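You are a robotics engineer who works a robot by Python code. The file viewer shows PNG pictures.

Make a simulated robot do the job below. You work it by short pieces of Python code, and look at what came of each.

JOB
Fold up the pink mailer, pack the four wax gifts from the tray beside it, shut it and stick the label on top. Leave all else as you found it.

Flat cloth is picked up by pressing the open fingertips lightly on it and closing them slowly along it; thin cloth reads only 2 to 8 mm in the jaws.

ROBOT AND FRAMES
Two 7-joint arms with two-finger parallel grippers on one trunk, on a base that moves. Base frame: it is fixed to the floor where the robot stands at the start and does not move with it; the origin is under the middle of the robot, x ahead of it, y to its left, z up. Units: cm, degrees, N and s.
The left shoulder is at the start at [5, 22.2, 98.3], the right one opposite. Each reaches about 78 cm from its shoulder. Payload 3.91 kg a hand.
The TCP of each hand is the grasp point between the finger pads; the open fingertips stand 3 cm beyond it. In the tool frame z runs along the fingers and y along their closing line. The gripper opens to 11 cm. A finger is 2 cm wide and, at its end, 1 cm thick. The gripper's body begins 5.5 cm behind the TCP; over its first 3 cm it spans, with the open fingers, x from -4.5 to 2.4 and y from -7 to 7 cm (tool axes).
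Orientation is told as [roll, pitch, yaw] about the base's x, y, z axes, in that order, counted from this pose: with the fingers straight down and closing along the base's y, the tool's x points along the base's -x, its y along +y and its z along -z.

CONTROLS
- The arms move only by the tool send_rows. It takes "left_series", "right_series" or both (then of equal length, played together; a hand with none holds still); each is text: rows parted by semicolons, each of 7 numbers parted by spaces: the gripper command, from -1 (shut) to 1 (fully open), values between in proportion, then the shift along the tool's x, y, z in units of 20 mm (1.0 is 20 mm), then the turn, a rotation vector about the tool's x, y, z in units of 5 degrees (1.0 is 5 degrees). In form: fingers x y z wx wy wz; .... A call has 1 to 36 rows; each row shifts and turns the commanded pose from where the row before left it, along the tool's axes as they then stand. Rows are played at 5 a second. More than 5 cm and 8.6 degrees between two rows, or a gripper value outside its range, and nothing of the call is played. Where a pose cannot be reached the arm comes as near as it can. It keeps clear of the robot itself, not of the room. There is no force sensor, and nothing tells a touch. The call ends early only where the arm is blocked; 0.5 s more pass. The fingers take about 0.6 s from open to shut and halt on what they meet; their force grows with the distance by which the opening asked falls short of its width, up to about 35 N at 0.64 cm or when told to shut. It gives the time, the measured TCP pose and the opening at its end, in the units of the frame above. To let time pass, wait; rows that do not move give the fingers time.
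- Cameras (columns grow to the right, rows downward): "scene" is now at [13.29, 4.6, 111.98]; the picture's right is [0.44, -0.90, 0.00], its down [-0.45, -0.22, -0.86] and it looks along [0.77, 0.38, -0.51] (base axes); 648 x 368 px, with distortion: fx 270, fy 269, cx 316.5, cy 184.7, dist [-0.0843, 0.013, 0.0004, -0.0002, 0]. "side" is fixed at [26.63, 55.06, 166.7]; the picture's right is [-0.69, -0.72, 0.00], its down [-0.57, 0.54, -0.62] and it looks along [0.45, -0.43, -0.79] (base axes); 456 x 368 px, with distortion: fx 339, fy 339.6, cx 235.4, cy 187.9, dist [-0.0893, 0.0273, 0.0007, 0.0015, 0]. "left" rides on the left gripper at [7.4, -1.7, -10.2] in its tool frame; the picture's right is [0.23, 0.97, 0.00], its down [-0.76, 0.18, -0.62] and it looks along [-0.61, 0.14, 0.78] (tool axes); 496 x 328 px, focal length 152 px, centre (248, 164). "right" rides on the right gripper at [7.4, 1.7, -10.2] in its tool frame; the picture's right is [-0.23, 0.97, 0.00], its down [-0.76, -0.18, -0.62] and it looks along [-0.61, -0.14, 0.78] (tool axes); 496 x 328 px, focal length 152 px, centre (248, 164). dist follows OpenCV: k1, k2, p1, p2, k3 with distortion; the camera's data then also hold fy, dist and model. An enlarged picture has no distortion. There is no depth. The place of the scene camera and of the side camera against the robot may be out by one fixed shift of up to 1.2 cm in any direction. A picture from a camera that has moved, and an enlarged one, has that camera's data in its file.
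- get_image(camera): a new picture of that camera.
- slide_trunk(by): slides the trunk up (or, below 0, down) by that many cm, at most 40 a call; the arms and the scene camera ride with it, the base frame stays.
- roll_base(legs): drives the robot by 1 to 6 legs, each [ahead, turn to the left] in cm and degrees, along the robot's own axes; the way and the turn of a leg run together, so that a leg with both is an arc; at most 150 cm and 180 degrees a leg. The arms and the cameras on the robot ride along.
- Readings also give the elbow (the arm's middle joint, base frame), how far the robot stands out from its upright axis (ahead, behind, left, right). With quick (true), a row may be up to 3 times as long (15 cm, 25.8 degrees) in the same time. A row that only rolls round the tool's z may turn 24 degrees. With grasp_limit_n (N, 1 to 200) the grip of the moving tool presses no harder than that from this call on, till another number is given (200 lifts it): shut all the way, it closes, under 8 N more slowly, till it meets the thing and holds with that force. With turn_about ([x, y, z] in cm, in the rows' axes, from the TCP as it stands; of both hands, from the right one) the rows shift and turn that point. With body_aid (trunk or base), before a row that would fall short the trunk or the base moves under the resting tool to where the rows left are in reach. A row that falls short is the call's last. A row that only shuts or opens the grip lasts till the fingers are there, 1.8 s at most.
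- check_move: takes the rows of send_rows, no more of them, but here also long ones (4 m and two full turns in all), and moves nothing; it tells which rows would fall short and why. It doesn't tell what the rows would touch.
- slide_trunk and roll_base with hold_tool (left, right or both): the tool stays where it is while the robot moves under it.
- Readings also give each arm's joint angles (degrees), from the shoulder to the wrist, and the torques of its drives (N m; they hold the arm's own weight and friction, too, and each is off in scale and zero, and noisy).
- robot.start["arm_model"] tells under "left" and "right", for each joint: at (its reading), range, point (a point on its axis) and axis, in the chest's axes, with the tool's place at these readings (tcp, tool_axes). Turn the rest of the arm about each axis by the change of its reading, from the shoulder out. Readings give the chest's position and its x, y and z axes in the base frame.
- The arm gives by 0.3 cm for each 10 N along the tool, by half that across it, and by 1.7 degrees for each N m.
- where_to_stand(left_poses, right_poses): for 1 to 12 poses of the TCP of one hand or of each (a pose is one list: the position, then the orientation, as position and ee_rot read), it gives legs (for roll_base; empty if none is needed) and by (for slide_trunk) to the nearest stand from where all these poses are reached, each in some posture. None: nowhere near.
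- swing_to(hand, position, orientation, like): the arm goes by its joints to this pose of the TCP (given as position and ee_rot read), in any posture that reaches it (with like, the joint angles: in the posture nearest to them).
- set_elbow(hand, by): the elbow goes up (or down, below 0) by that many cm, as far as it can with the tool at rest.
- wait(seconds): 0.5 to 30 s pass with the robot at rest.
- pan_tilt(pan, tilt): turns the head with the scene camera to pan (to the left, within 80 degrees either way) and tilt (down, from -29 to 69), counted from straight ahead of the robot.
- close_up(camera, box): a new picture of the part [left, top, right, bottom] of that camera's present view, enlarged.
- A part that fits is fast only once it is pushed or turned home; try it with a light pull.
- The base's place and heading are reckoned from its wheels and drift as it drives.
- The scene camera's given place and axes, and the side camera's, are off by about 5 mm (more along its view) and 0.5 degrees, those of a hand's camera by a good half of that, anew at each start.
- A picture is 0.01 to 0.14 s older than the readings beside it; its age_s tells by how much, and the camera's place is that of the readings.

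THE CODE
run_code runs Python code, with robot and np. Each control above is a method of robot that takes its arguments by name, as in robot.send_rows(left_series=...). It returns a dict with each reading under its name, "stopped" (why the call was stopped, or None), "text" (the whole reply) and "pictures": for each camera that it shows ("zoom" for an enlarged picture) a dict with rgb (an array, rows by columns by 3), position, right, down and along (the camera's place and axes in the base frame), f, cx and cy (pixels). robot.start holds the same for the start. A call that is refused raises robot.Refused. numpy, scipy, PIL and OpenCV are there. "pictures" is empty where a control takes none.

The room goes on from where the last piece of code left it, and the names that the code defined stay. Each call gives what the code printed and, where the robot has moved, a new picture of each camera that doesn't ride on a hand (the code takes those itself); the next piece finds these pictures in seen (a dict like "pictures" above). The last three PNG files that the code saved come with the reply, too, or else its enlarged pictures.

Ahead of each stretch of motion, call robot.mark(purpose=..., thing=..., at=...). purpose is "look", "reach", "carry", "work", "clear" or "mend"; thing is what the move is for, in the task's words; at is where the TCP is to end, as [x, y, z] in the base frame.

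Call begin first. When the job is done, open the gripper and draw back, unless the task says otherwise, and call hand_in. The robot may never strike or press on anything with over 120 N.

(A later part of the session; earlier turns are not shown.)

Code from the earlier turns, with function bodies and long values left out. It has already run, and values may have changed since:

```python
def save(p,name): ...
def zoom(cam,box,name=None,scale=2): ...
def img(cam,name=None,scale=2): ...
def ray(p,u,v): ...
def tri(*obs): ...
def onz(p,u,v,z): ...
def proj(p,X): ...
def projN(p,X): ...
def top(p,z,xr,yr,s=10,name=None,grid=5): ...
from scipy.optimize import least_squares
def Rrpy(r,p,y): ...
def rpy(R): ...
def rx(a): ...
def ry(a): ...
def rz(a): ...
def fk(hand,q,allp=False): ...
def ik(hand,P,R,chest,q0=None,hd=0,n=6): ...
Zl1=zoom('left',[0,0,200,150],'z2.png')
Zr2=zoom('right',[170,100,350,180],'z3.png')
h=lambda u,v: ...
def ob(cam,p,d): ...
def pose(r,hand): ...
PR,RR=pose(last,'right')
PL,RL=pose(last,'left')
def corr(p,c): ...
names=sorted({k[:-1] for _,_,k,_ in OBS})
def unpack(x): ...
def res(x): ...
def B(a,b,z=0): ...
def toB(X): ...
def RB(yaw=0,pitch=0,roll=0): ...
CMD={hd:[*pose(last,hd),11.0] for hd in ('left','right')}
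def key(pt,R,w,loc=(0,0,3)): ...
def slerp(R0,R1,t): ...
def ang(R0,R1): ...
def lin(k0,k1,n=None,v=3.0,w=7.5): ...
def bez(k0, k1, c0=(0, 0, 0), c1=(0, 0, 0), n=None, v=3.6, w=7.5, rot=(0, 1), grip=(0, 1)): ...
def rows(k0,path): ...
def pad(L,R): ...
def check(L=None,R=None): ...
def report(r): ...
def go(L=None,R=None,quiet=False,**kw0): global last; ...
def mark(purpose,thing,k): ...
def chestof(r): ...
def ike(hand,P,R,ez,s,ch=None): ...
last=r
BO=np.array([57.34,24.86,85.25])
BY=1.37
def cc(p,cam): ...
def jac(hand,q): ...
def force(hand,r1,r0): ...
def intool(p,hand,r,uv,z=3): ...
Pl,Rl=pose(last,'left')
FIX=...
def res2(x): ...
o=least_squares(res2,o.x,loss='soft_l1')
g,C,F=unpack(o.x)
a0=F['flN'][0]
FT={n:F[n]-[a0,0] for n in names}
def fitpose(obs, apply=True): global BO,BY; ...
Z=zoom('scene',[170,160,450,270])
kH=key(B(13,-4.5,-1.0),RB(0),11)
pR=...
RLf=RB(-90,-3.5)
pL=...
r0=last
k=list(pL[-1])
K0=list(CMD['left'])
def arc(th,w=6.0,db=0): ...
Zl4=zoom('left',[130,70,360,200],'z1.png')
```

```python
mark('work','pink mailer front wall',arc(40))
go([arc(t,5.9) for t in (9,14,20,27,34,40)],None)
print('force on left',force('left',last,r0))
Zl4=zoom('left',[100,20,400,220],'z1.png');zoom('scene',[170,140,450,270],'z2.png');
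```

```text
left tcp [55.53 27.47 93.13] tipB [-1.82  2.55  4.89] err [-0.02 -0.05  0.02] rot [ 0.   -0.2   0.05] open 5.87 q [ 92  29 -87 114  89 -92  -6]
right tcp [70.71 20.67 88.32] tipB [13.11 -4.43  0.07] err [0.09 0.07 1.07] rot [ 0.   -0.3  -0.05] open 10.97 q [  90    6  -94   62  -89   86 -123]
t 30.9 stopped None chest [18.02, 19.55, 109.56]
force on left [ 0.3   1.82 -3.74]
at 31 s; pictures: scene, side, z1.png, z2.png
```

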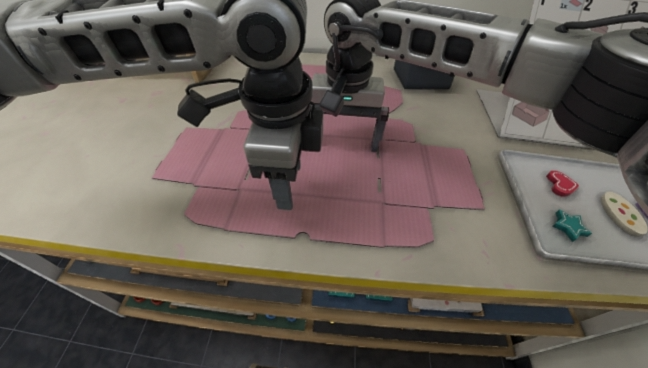

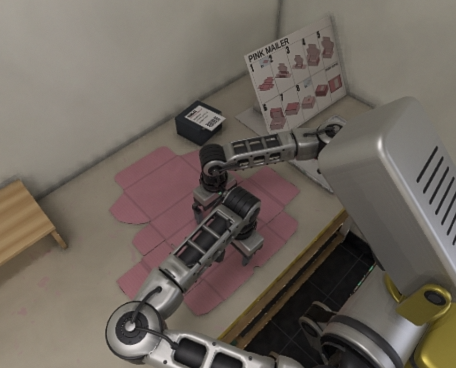

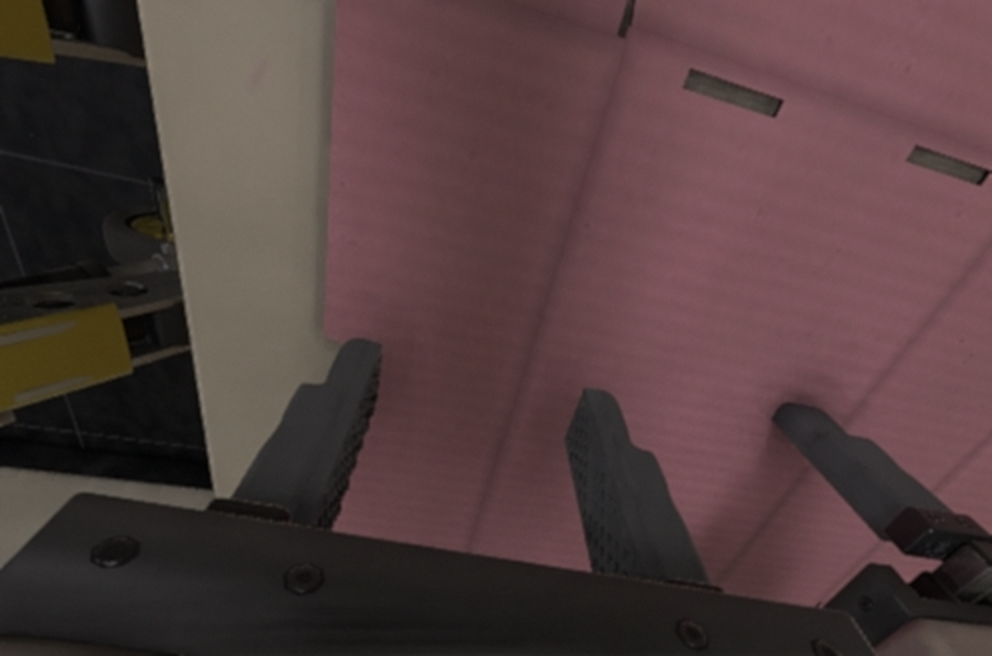

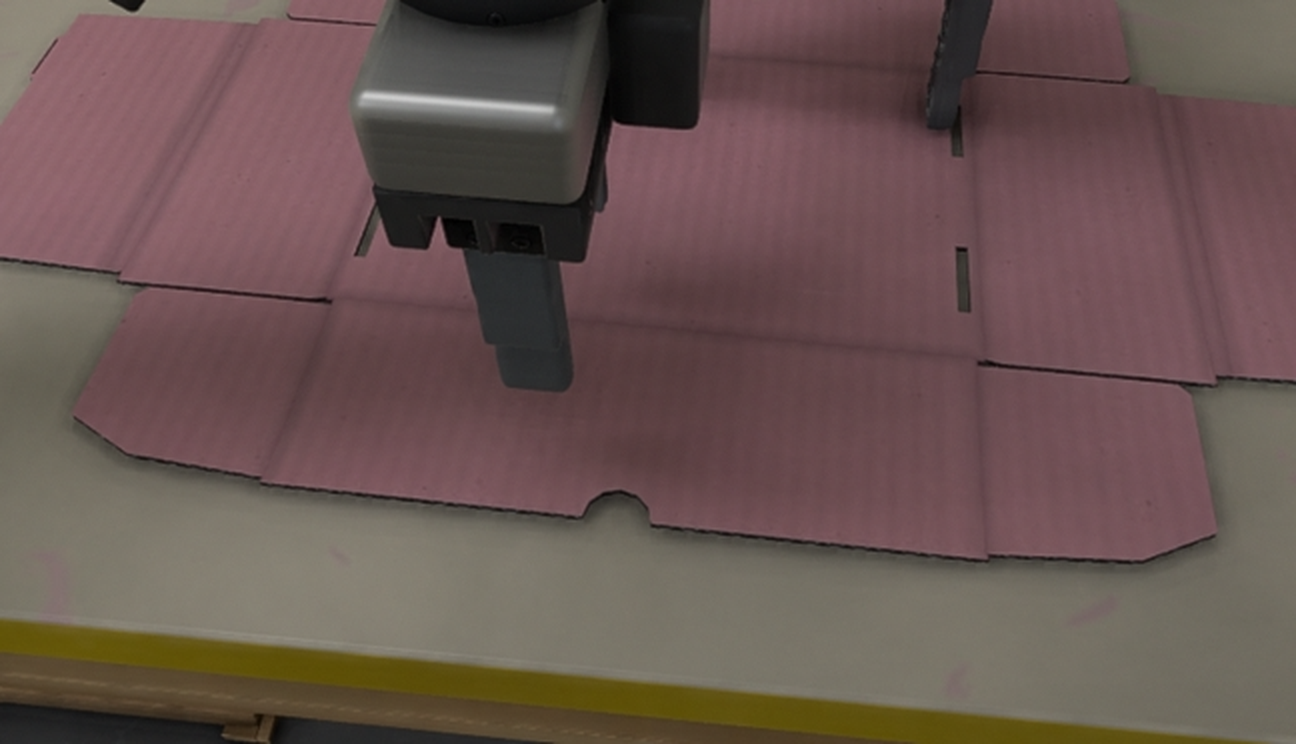

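```python
Z=zoom('scene',[170,140,450,270])
fitpose([(Z,'scene','flN+',(331,300)),(Z,'scene','flN-',(978,361)),(Z,'scene','slotN-',(963,279)),(Z,'scene','wallN+',(118,281)),(Z,'scene','wallN-',(1216,383)),(Z,'scene','wallF-',(1156,87)),(Z,'scene','flapF+',(79,16))])
def fold(p,cam,uv,fn,rng=(-20,200)):
    ts=np.arange(rng[0],rng[1],.25);e=[np.linalg.norm(proj(cc(p,cam),B(*fn(np.radians(t))))-h(*uv)) for t in ts];i=np.argmin(e);return ts[i],round(e[i],1)
print(fold(Z,'scene',(261,483),lambda t:(-7.6*np.cos(t),11.55,7.6*np.sin(t))),fold(Z,'scene',(988,557),lambda t:(-7.6*np.cos(t),-11.55,7.6*np.sin(t))))
print('table edge',[toB(onz(cc(Z,'scene'),*h(u,v),85.0)) for u,v in [(0,620),(650,684),(1200,736)]])
Z2=zoom('scene',[350,215,440,262],'z1.png');Z3=zoom('side',[170,270,260,330],'z2.png')
print(Z2['f'])
```

```text
pose [57.85 25.07  0.34] res [-0.   0.6  0.2  0.3 -0.1  0.2  0.3 -0.3 -0.3 -0.3 -0.4 -0.1  0.2 -0.1]
(np.float64(0.0), np.float64(0.4)) (np.float64(1.0), np.float64(0.2))
table edge [array([-12.95,  17.84,  -0.25]), array([-12.62,  -1.74,  -0.25]), array([-12.3 , -17.29,  -0.25])]
1880.6
at 31 s; pictures: z1.png, z2.png
```

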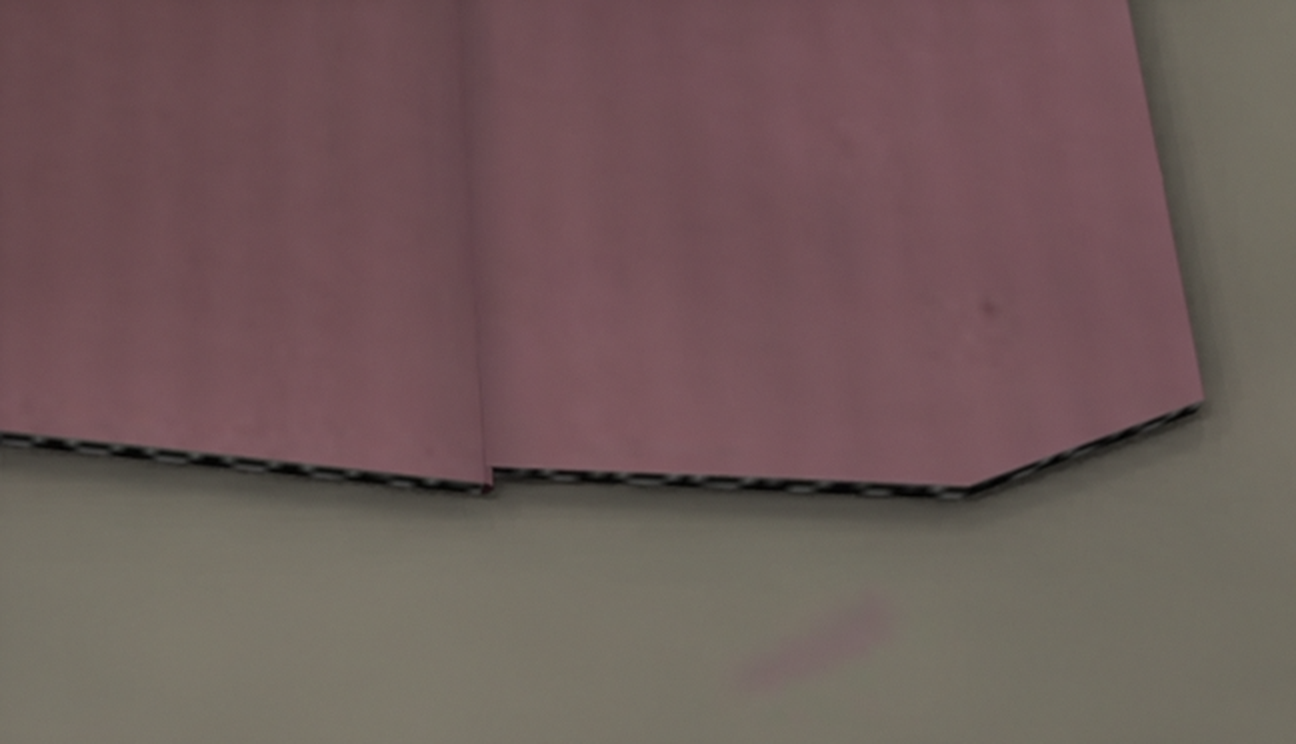

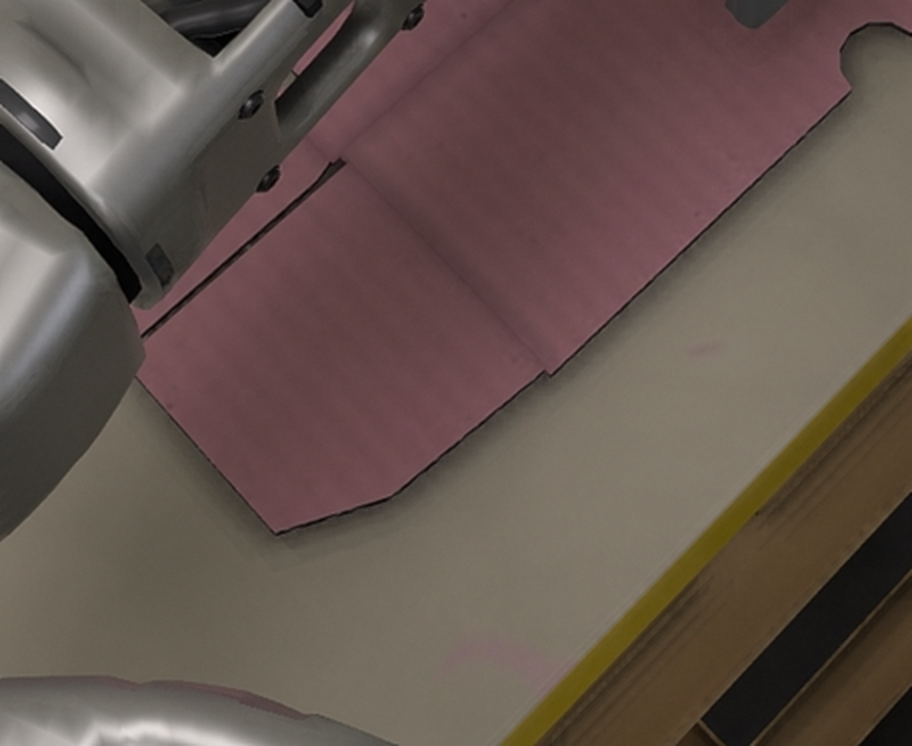

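```python
kH0=CMD['right']
def sh(k,da=0,db=0,dz=0,w=None): return [k[0]+rz(BY)@[da,db,dz],k[1],k[2] if w is None else w]
k1=sh(kH0,0,0,0.65);k2=sh(k1,-7.2)
pR=[k1]+bez(k1,k2,n=7)
RLf=RB(-90,-20);loc=(0,-3,3)
kL=key(B(-7.6-7.2-1.2,2.8,1.5),RLf,6,loc)
pL=bez(CMD['left'],kL,c0=(-4,0,0),c1=(-1,0,2),n=7)
kL2=key(B(-7.6-7.2-0.3,2.8,-1.6),RLf,6,loc)
check(pL+[pL[-1]]+lin(kL,kL2,n=2),pR);
```

```text
check: left hand would fall short: row 6, 7 (row 6: joint 4 at its end (1 is at the shoulder); short by 0.7 cm and 1.0 degrees; the last pose is in reach with the trunk moved by 5.0 cm; with body_aid the robot looks for a place from which the rows are in reach)
at 31 s; pictures: scene, side
```

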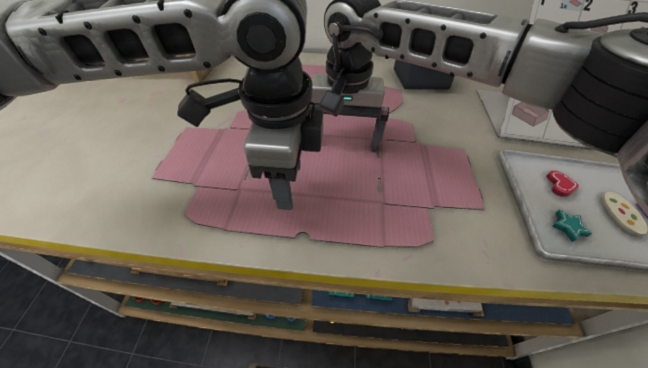

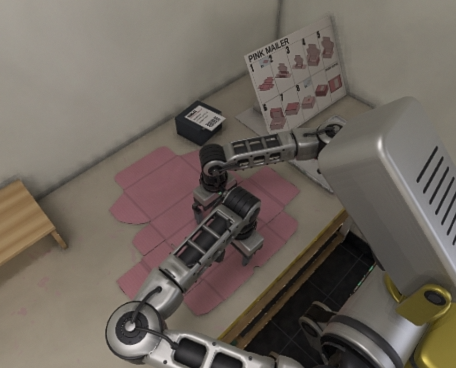

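```python
RLf=RB(-90,-16);loc=(0,-3.5,3)
kL=key(B(-7.6-7.2-0.7,2.6,1.0),RLf,7,loc)
pL=bez(CMD['left'],kL,c0=(-4,0,0),c1=(-0.5,0,1.5),n=7)
kL2=key(B(-7.6-7.2-0.3,2.6,-1.6),RLf,7,loc)
r=check(pL+[pL[-1]]+lin(kL,kL2,n=2),pR)
if 'fall short' not in r['text']:
    mark('work','pink mailer (slide its front wall over the table edge)',k2)
    go(pL,pR,grasp_limit_n=200)
    Zl4=zoom('left',[100,20,400,220],'z1.png');Z=zoom('scene',[150,160,470,320],'z2.png');
```

```text
check: every row is in reach
left tcp [44.84 27.58 89.99] tipB [-12.16   2.58   1.86] err [-0.03 -0.01 -0.11] rot [-0.1  -0.1  -0.14] open 6.94 q [ 92  27 -94 143  74 -94  24]
right tcp [63.5  20.58 88.2 ] tipB [ 5.63 -4.52 -0.05] err [0.08 0.03 0.3 ] rot [ 0.   -0.2   0.05] open 10.94 q [  90   13  -94   86  -89   86 -107]
t 33.1 stopped None chest [18.17, 19.64, 109.16]
at 33 s; pictures: scene, side, z1.png, z2.png
```

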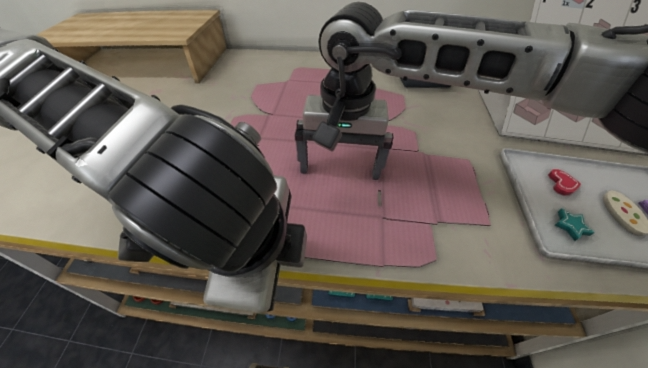

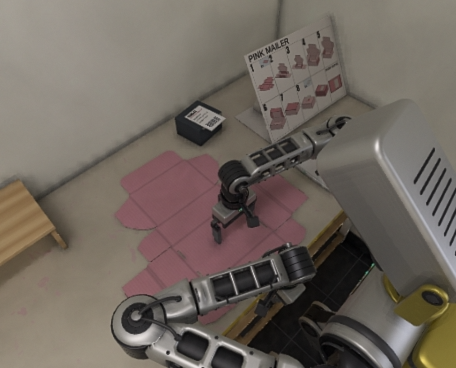

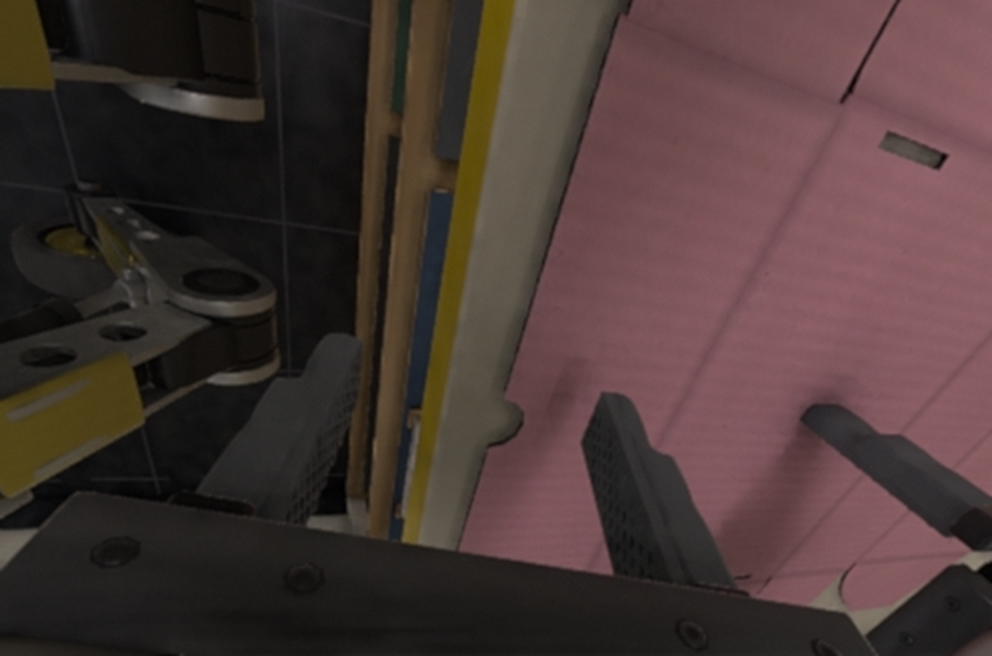

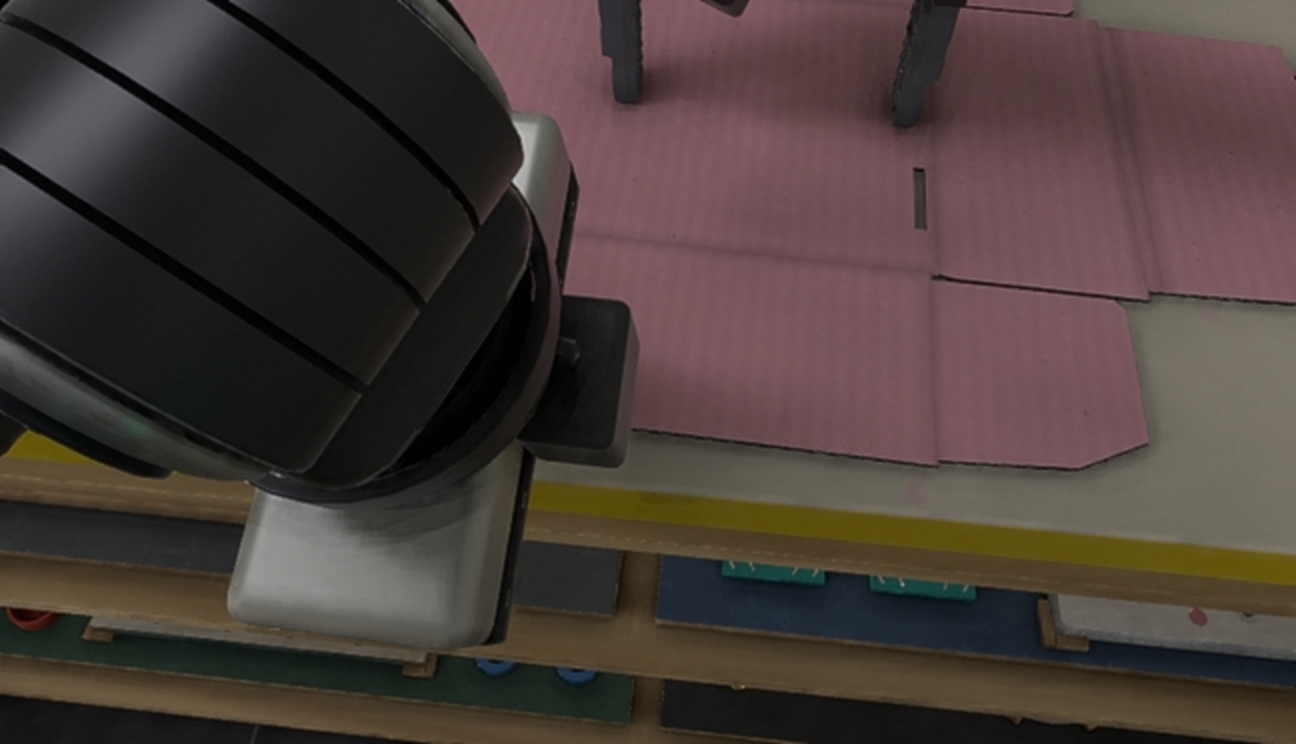

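```python
fitpose([(Z,'scene','flN-',(933,275)),(Z,'scene','slotN-',(920,198)),(Z,'scene','wallN-',(1150,298)),(Z,'scene','wallF-',(1096,20)),(Z,'scene','fw-',(938,463)),(Z,'scene','fe-',(1149,444)),(Zl4,'left','slotN+',(913,150)),(Zl4,'left','flN+',(842,102)),(Zl4,'left','fw+',(619,15))])
print('edge x',B(-7.6,2.6))
d=B(-7.6,2.6)[0]-43.2
k1=sh(CMD['right'],0,0,-0.5);k2=sh(k1,-d)
mark('work','pink mailer (slide its front wall over the table edge)',k2)
go(None,[k1]+bez(k1,k2,n=7))
Zl4=zoom('left',[100,20,400,220],'z1.png');Z=zoom('scene',[150,160,470,320],'z2.png');
```

```text
pose [54.92 25.25 -0.25] res [-0.1  0.9 -0.3  0.4 -0.7  0.2 -0.3 -0.1  0.1  1.  -0.6 -0.8  0.7  0.1  0.5  0.2 -0.3  1. ]
edge x [47.33 27.89 85.25]
left tcp [44.83 27.58 89.97] tipB [-9.26  2.28  1.84] err [-0.04 -0.01 -0.13] rot [-0.1  -0.1  -0.14] open 6.94 q [ 92  27 -94 143  74 -94  24]
right tcp [59.63 20.67 88.29] tipB [ 4.77 -4.56  0.04] err [0.34 0.1  0.89] rot [ 0.01 -0.6   0.05] open 10.94 q [ 91  15 -94  95 -90  86 -99]
t 35.0 stopped None chest [18.16, 19.64, 109.16]
at 35 s; pictures: scene, side, z1.png, z2.png
```

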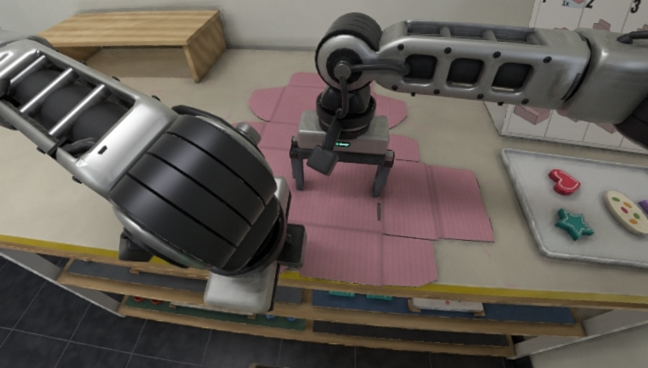

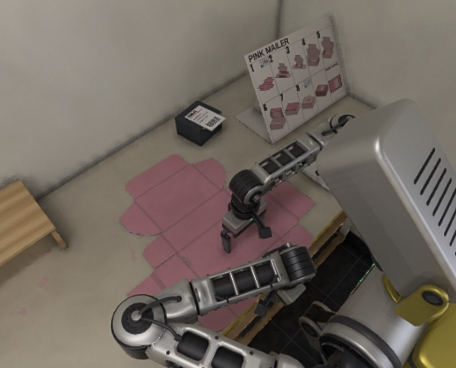

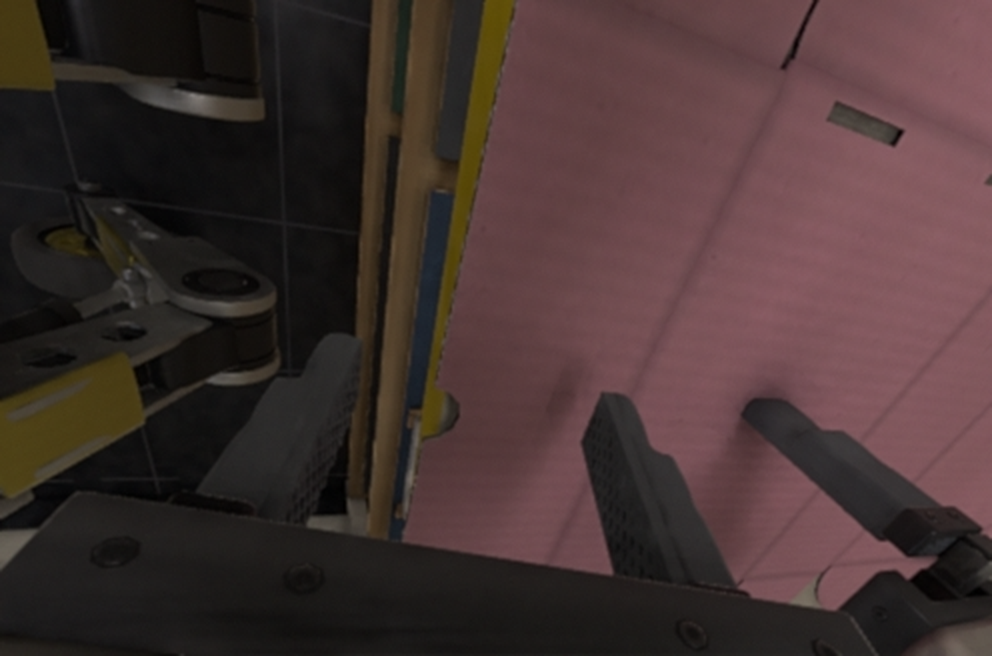

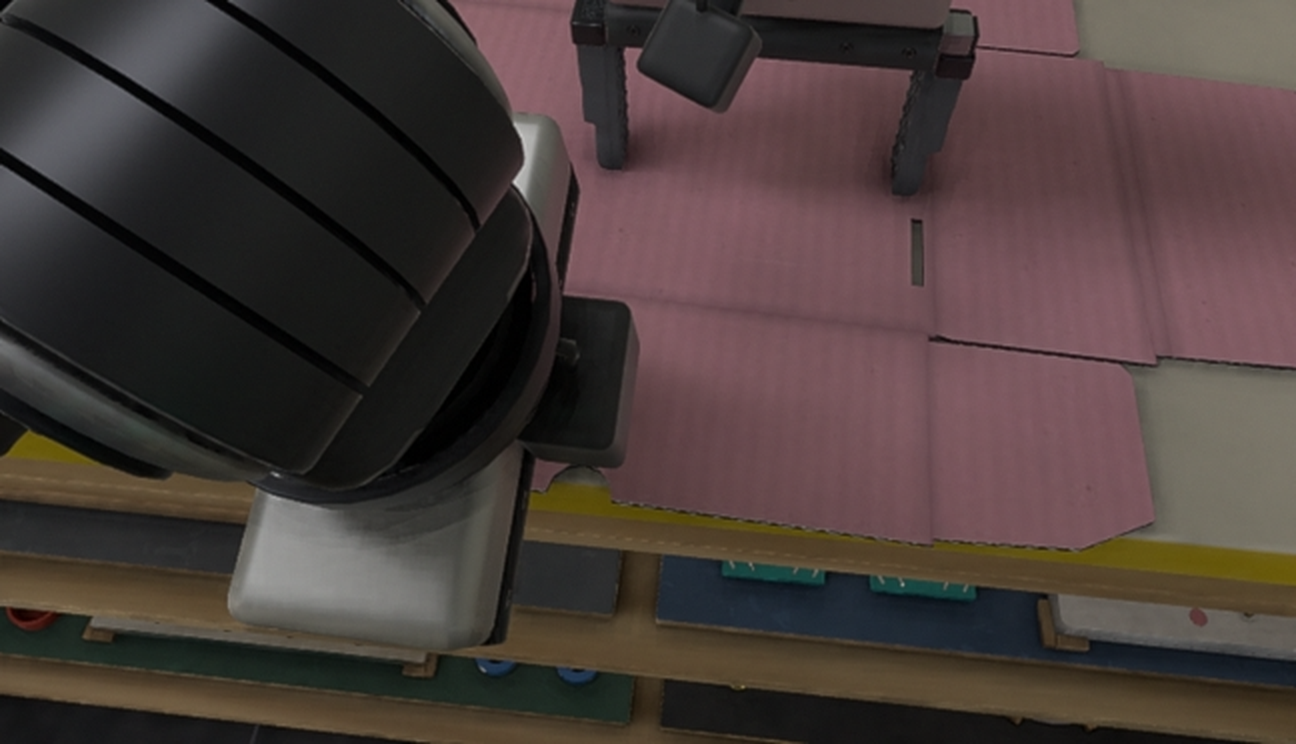

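```python
fitpose([(Z,'scene','flN-',(930,339)),(Z,'scene','slotN-',(917,252)),(Z,'scene','wallN-',(1157,363)),(Z,'scene','wallF-',(1103,62)),(Z,'scene','fw-',(933,542)),(Z,'scene','fe-',(1155,521)),(Zl4,'left','slotN+',(865,124)),(Zl4,'left','flN+',(783,68))])
print('edge x',B(-7.6,2.6),'holder',toB(CMD['right'][0]))
k1=CMD['right'];k2=[k1[0]+[-1.9,0,0],rz(2.5)@k1[1],11]
mark('work','pink mailer (slide its front wall over the table edge)',k2)
go(None,lin(k1,k2,n=5)+[[k2[0]+[0.3,0,-0.1],k2[1],11]])
Zl4=zoom('left',[100,20,400,220],'z1.png');Z=zoom('scene',[150,160,470,320],'z2.png');
```

```text
pose [52.3  25.44 -0.7 ] res [ 0.1 -0.7  0.1  0.4 -0.5 -0.  -0.5 -0.6  0.4  1.1 -0.2  0.   0.2  0.1  0.2  0.3]
edge x [44.74 28.14 85.25] holder [ 7.05 -4.79  2.15]
left tcp [44.75 27.56 90.12] tipB [-6.75  2.03  1.99] err [-0.12 -0.04  0.02] rot [-0.1  -0.1  -0.14] open 6.94 q [ 92  27 -94 143  74 -94  24]
right tcp [57.88 20.71 88.27] tipB [ 5.65 -4.66  0.02] err [0.19 0.14 0.97] rot [ 0.02 -0.3  -0.55] open 10.97 q [ 91  16 -94  99 -90  86 -98]
t 36.5 stopped None chest [17.98, 19.59, 109.22]
at 37 s; pictures: scene, side, z1.png, z2.png
```

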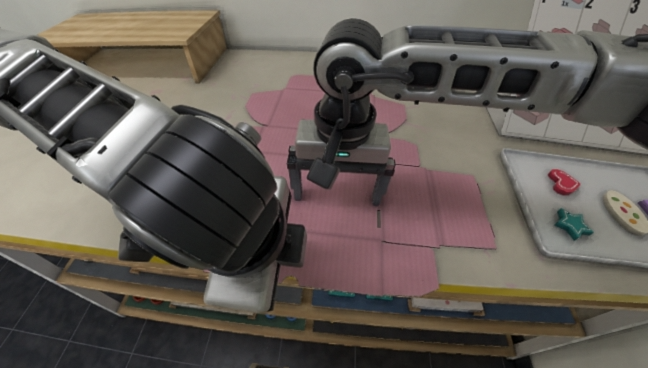

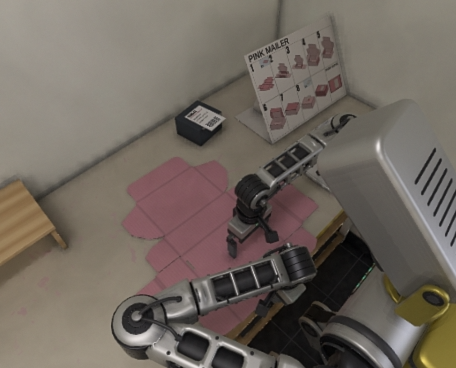

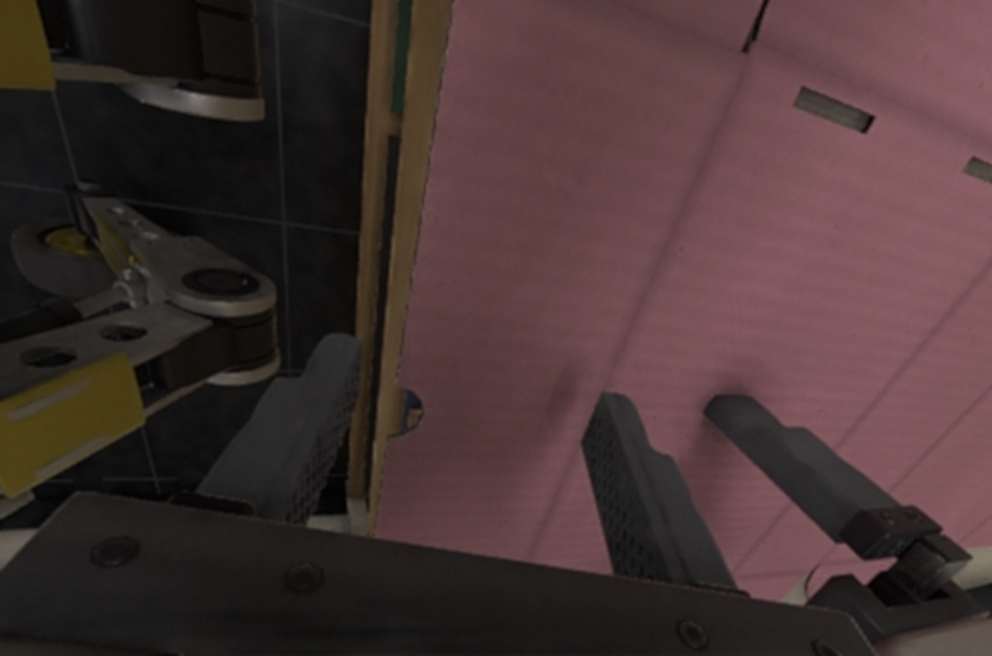

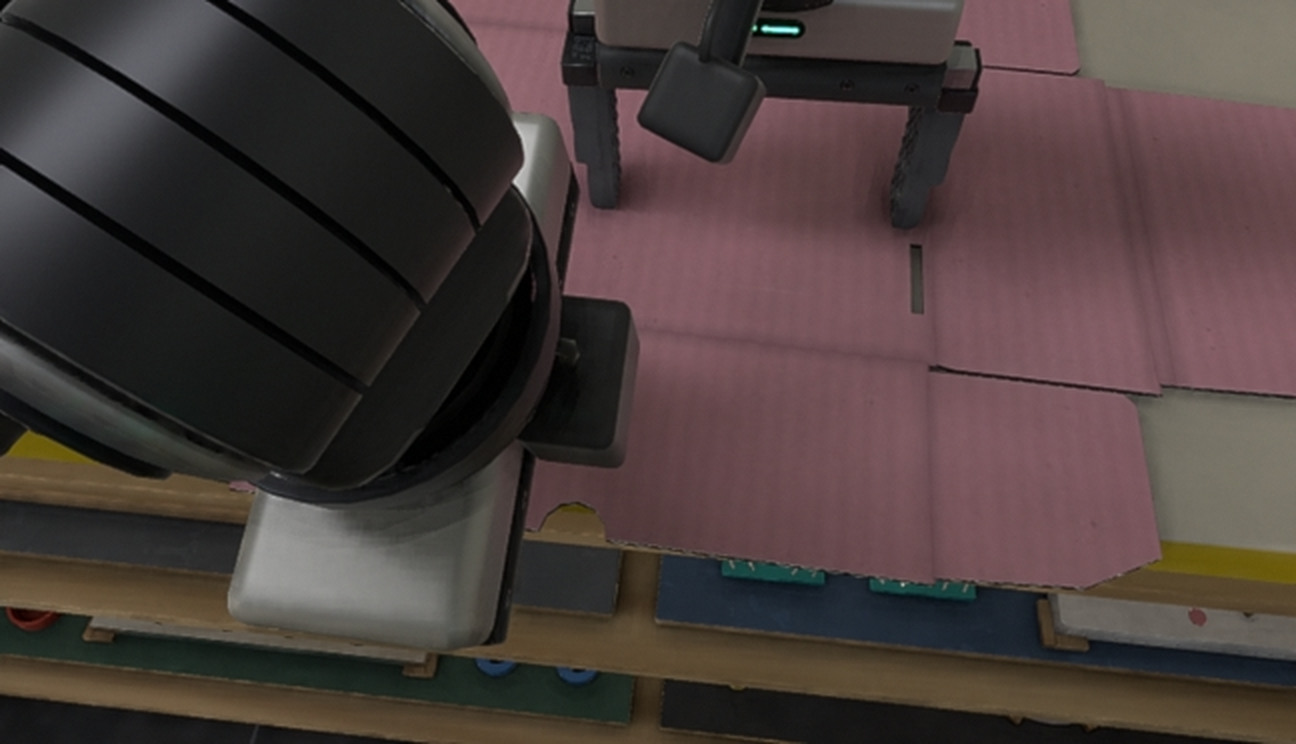

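```python
fitpose([(Z,'scene','flN-',(930,368)),(Z,'scene','slotN-',(916,279)),(Z,'scene','wallN-',(1162,394)),(Z,'scene','wallF-',(1104,80)),(Z,'scene','fw-',(934,582)),(Z,'scene','fe-',(1162,560)),(Zl4,'left','slotN+',(834,109)),(Zl4,'left','flN+',(745,51)),(Zl4,'left','fw+',(455,-40))][:-1])
print('edge x',B(-7.6,2.6),'holder',toB(CMD['right'][0]))
def fw(th,phi,b,w,ov=0.4,s=1.3):
    t=np.radians(th);R=RB(-90,-phi)
    if th<=90-phi: # the wall's outer corner rides on the pad
        r=7.6-ov;return key(B(-r*np.cos(t)-.15*np.sin(t),b,-.15+r*np.sin(t)-.15*np.cos(t)),R,w,(0,-w/2,3-s))
    r=7.6-ov-s;return key(B(-r*np.cos(t)-.15*np.sin(t),b,-.15+r*np.sin(t)-.15*np.cos(t)),R,w,(0,-w/2,3))
k0=fw(0,15,2.5,7.4,ov=-0.45)
pA=lin(CMD['left'],k0,n=3)
pB=[fw(0,15,2.5,7.4,0.2),fw(5,14,2.5,7.4),fw(13,12,2.7,7),fw(23,9,3.4,6),fw(34,7,4.3,5),fw(46,5,5.1,4),fw(58,5,5.6,3.5,.3)]
pC=[fw(70,5,5.8,3,.2),fw(82,5,5.8,3,.1),fw(93,5,5.8,3,.1),fw(102,5,5.8,3,.1),fw(108,5,5.8,3,.1)]
r=check(pA+pB+pC)
if 'fall short' not in r['text']:
    mark('work','pink mailer front wall',pB[-1])
    go(pA+pB,None)
    Zl4=zoom('left',[100,20,400,220],'z1.png');Z=zoom('scene',[150,160,470,320],'z2.png');
```

```text
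pose [51.03 25.5  -0.67] res [-0.4 -0.3  0.   0.1 -1.2 -0.2 -0.1  0.2 -0.5  0.6 -1.6 -0.6 -0.9  1.2 -0.5  0.7]
edge x [43.46 28.19 85.25] holder [ 6.72 -4.85  2.05]
check: every row is in reach
left tcp [48.67 31.06 93.11] tipB [-2.16  5.53  4.87] err [-0.02 -0.06  0.05] rot [-0.2   0.    0.07] open 3.5 q [ 94  39 -87 133  91 -92   2]
right tcp [58.03 20.93 88.37] tipB [ 7.08 -4.48  0.12] err [0.33 0.36 1.07] rot [ 0.02 -0.4  -0.45] open 10.97 q [ 91  16 -94  99 -90  86 -98]
t 38.9 stopped None chest [18.02, 19.63, 109.21]
at 39 s; pictures: scene, side, z1.png, z2.png
```

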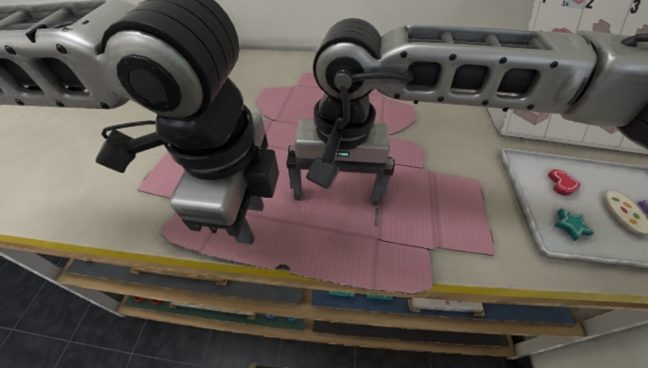

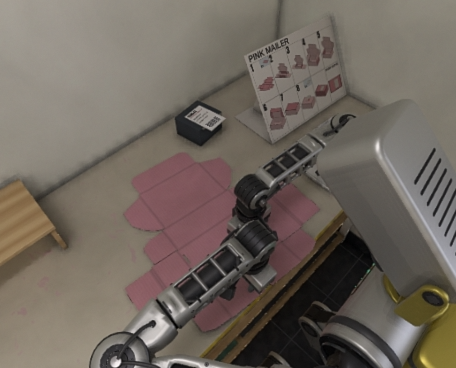

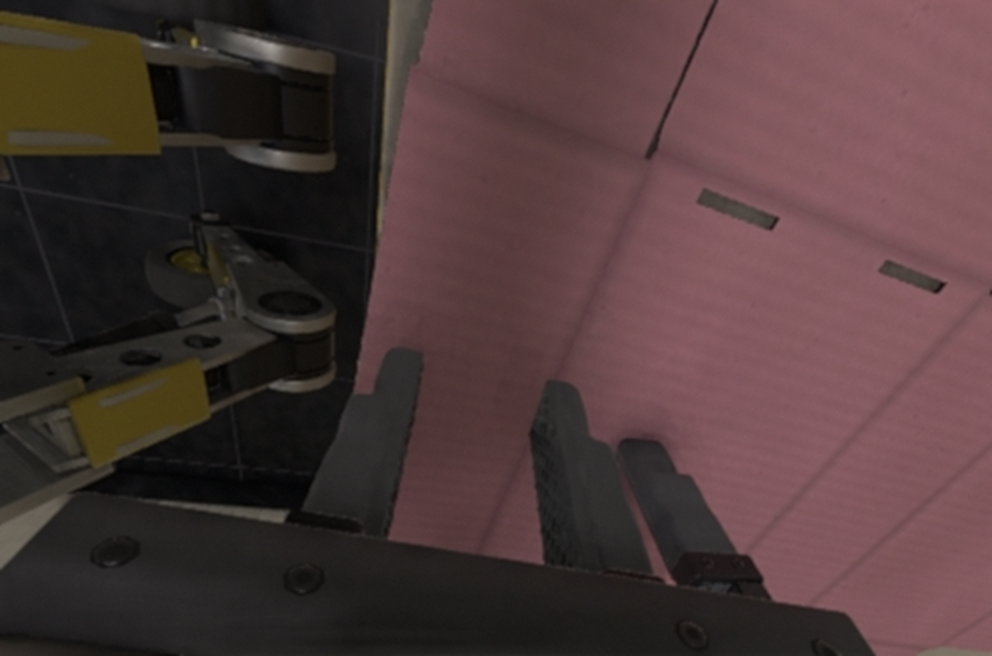

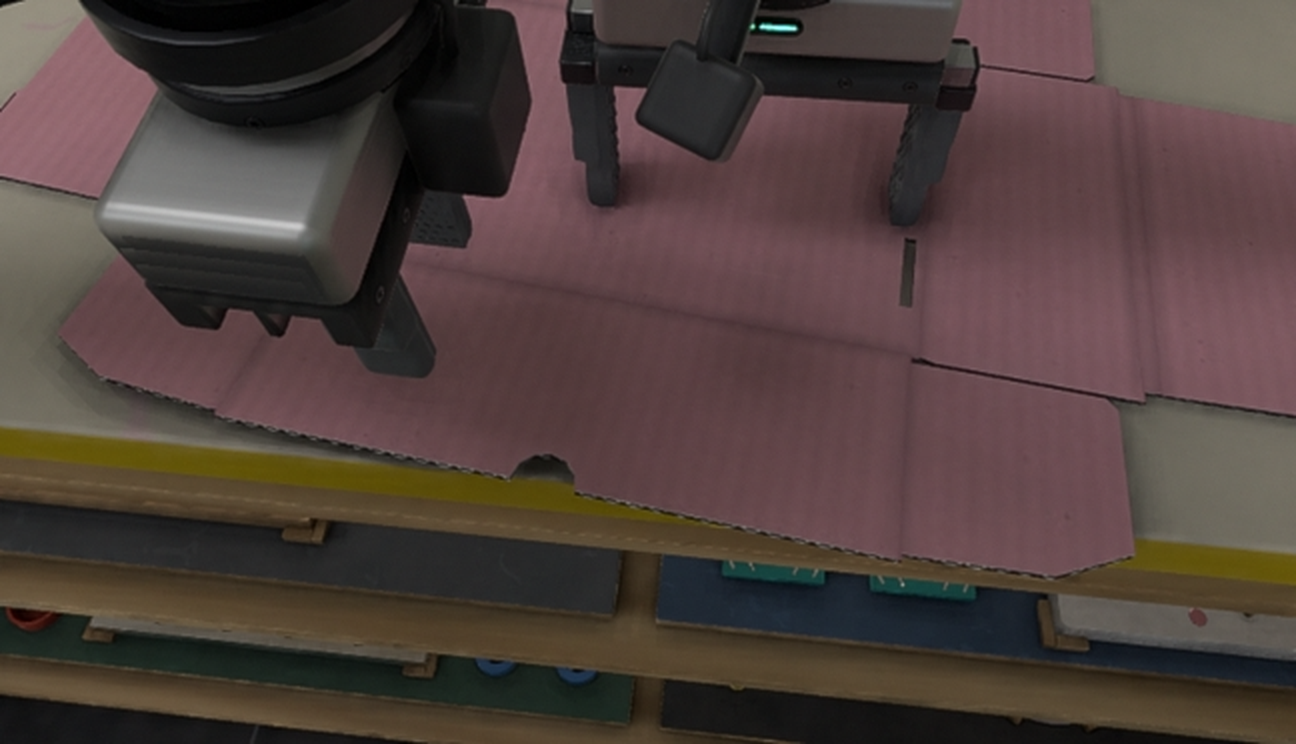

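```python
fitpose([(Z,'scene','flN-',(912,360)),(Z,'scene','slotN-',(908,272)),(Z,'scene','wallN-',(1146,402)),(Z,'scene','wallF-',(1117,88)),(Z,'scene','flapF+',(84,0)),(Zl4,'left','slotN+',(738,209)),(Zl4,'left','slotF+',(911,276)),(Zl4,'left','flN+',(649,157))][:4]+[(Zl4,'left','slotN+',(738,209)),(Zl4,'left','slotF+',(911,276)),(Zl4,'left','flN+',(649,157))])
print(fold(Z,'scene',(216,413),lambda t:(-7.6*np.cos(t),11.55,7.6*np.sin(t))),fold(Z,'scene',(901,559),lambda t:(-7.6*np.cos(t),-11.55,7.6*np.sin(t))),fold(Zl4,'left',(411,67),lambda t:(-7.6*np.cos(t),11.55,7.6*np.sin(t))))
print('edge',B(-7.5,2.6),B(-7.5,-2.6),'holder',toB(CMD['right'][0]))
zoom('side',[180,280,260,340],'z1.png');
```

```text
pose [52.16 26.02 -4.97] res [ 1.  -0.   0.6  0.5 -0.4 -0.3  1.   0.2  0.1 -0.5  1.  -0.5 -0.3 -0.3]
(np.float64(7.25), np.float64(0.4)) (np.float64(6.5), np.float64(0.5)) (np.float64(9.5), np.float64(0.2))
edge [44.91 29.26 85.25] [44.46 24.08 85.25] holder [ 5.98 -4.95  2.05]
at 39 s; pictures: z1.png
```

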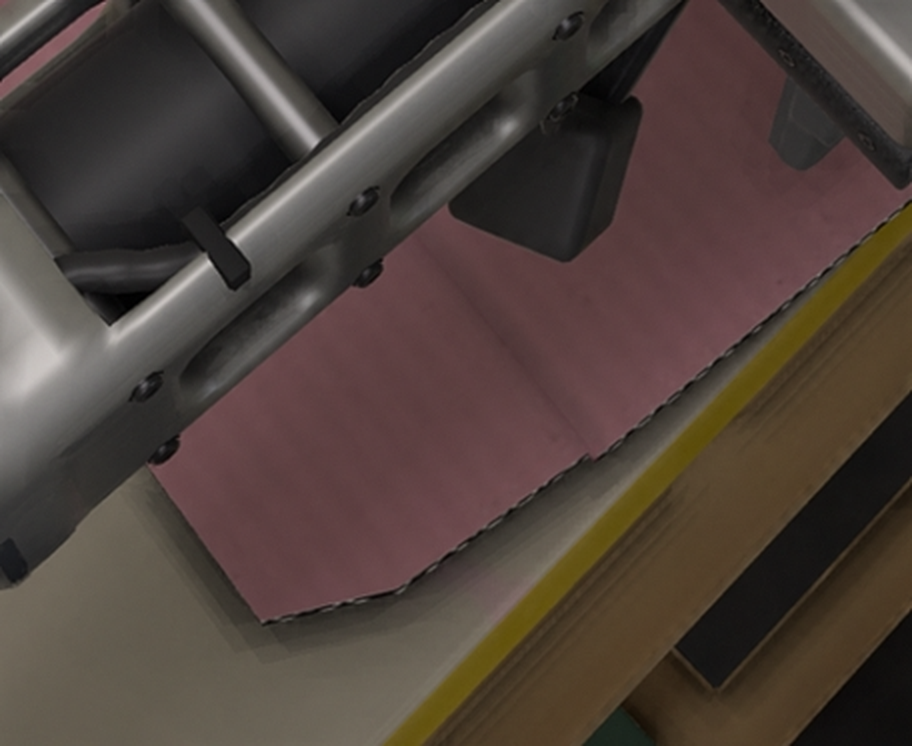

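```python
kH=key(B(12.2,-1.5,2.0),RB(0),11)
mark('mend','pink mailer floor (hold it in line with the fold)',kH)
go(None,bez(CMD['right'],kH,c0=(0,0,4),c1=(-1,0,1),n=5),quiet=True)
r=robot.roll_base(legs=[[-7.5,0]],hold_tool='right');last=r
for hd in ('left','right'): CMD[hd]=[*pose(r,hd),CMD[hd][2]]
report(r);print(r['robot x, y, heading'])
Z=zoom('scene',[170,90,470,260],'z2.png');Zr4=zoom('right',[60,0,440,230],'z1.png')
```

```text
left tcp [41.24 30.82 93.08] tipB [-11.03   3.84   4.84] err [0. 0. 0.] rot [0. 0. 0.] open 3.5 q [ 94  39 -87 133  91 -92   2]
right tcp [64.24 23.6  90.34] tipB [12.24 -1.37  2.09] err [0. 0. 0.] rot [0. 0. 0.] open 10.99 q [  91   -2  -92   51  -88   89 -120]
t 42.5 stopped None chest [10.74, 19.42, 109.16]
[10.52, 19.44, 1.7]
at 42 s; pictures: scene, side, z2.png, z1.png
```

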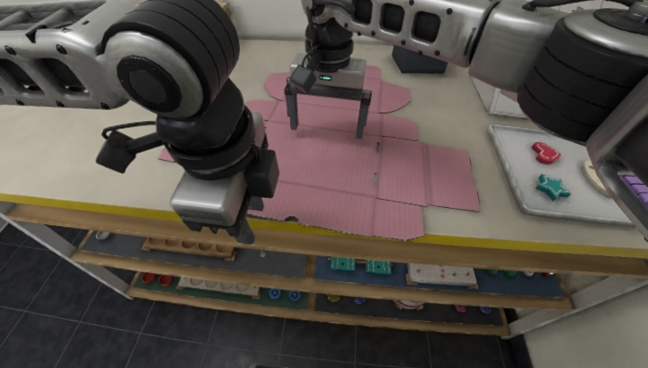

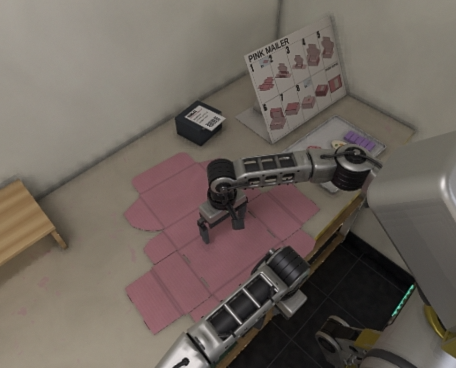

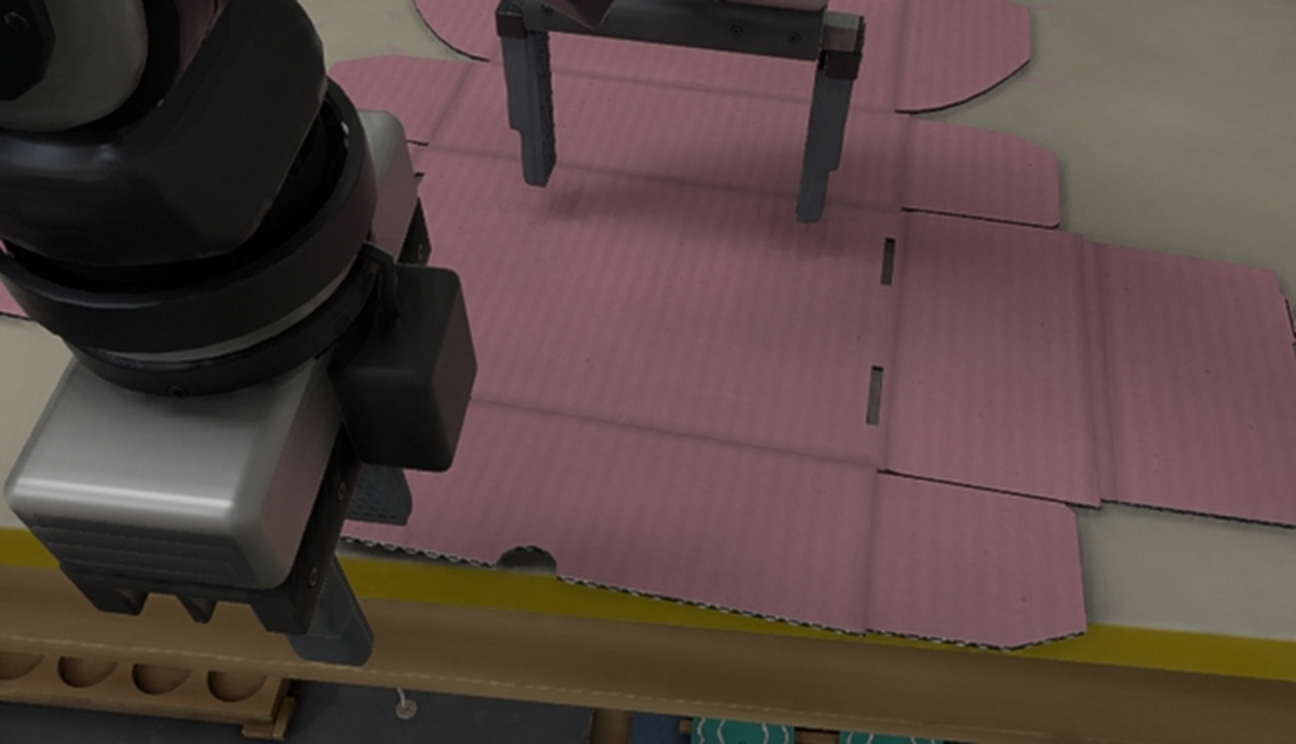

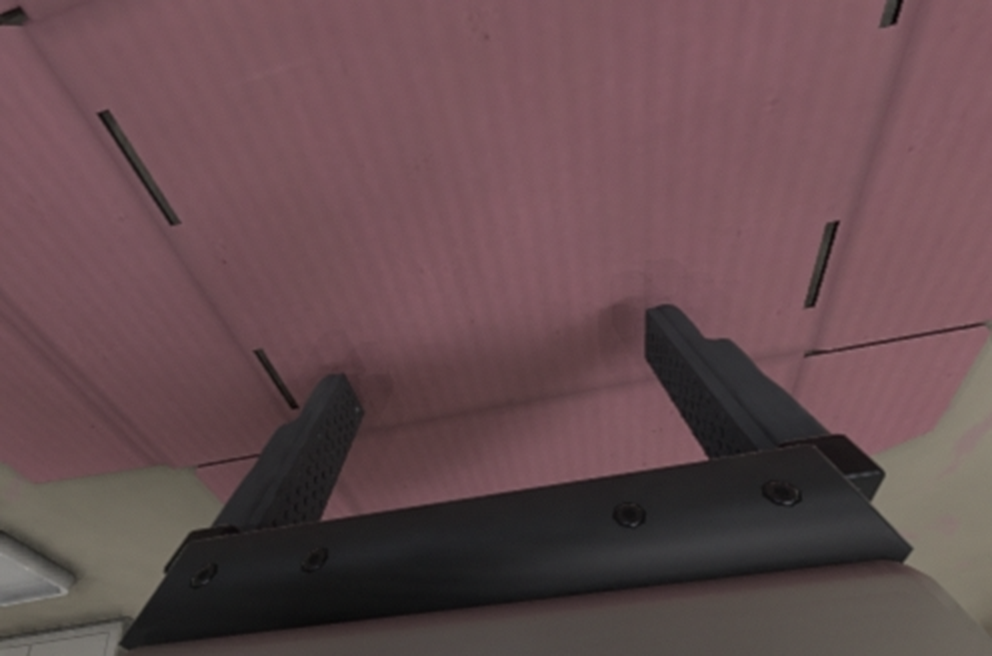

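```python
fitpose([(Z,'scene','flN-',(878,470)),(Z,'scene','slotN-',(875,395)),(Z,'scene','slotF-',(888,261)),(Z,'scene','wallN-',(1102,505)),(Z,'scene','wallF-',(1081,235)),(Z,'scene','flF+',(428,144)),(Z,'scene','lidN+',(488,60)),(Zr4,'right','slotN-',(140,168)),(Zr4,'right','slotF+',(822,264)),(Zr4,'right','slotF-',(277,379))])
print('table edge',[toB(onz(cc(Z,'scene'),*h(u,v),85.0)) for u,v in [(0,528),(400,560),(1200,634)]])
def fw(th,phi,b,w,ov=0.15,s=1.0):
    t=np.radians(th);R=RB(-90,-phi)
    if th<=90-phi:
        r=7.6-ov;return key(B(-r*np.cos(t)-.15*np.sin(t),b,-.15+r*np.sin(t)-.15*np.cos(t)),R,w,(0,-w/2,3-s))
    r=7.6-ov-s;return key(B(-r*np.cos(t)-.15*np.sin(t),b,-.15+r*np.sin(t)-.15*np.cos(t)),R,w,(0,-w/2,3))
k0=sh(fw(7,45,-4,5),-0.6,0,-0.3)
pA=bez(CMD['left'],k0,c0=(0,-2,-1),c1=(-2.5,0,2.5),n=8,rot=(0,.8),grip=(0,.5))
pB=[fw(t,45,-4,5,0.15,s) for t,s in [(8,1),(14,1),(22,1.05),(31,1.15),(40,1.3),(48,1.5)]]
pC=[fw(t,45,-4,5,0.15,s) for t,s in [(60,1.6),(72,1.6),(84,1.6),(95,1.6),(103,1.6),(108,1.6)]]
pR=lin(CMD['right'],key(B(12.2,-1.5,0.3),RB(0),11),n=3)+[key(B(12.2,-1.5,z),RB(0),11) for z in (-.4,-1.0)]
r=check(pA+pB+pC,pR)
if 'fall short' not in r['text']:
    mark('work','pink mailer front wall',pB[-1])
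    go(pA+pB,pR)
    Zl4=zoom('left',[100,20,400,220],'z1.png');Z=zoom('scene',[170,90,470,260],'z2.png');
```

```text
pose [52.15 26.   -5.02] res [ 0.8  0.3  0.4  0.5  0.5  0.6 -0.7  0.5  1.1 -0.3 -0.2  0.6  0.1  0.8  1.5  0.2  0.2  0.1  0.5 -0.4]
table edge [array([-9.19, 19.52, -0.25]), array([-7.44,  4.81, -0.25]), array([ -4.56, -22.77,  -0.25])]
check: every row is in reach
left tcp [46.93 22.3  93.42] tipB [-2.78 -4.13  6.03] err [-0.43 -0.14  0.11] rot [0.24 0.48 0.12] open 5.08 q [  96   18 -101  134   46  -96   21]
right tcp [64.13 23.3  88.31] tipB [12.17 -1.64  0.06] err [-0.03 -0.14  1.06] rot [-0.01 -0.1   0.22] open 10.94 q [  89   -1  -94   52  -89   86 -120]
t 45.6 stopped None chest [10.54, 19.32, 109.56]
at 46 s; pictures: scene, side, z1.png, z2.png
```

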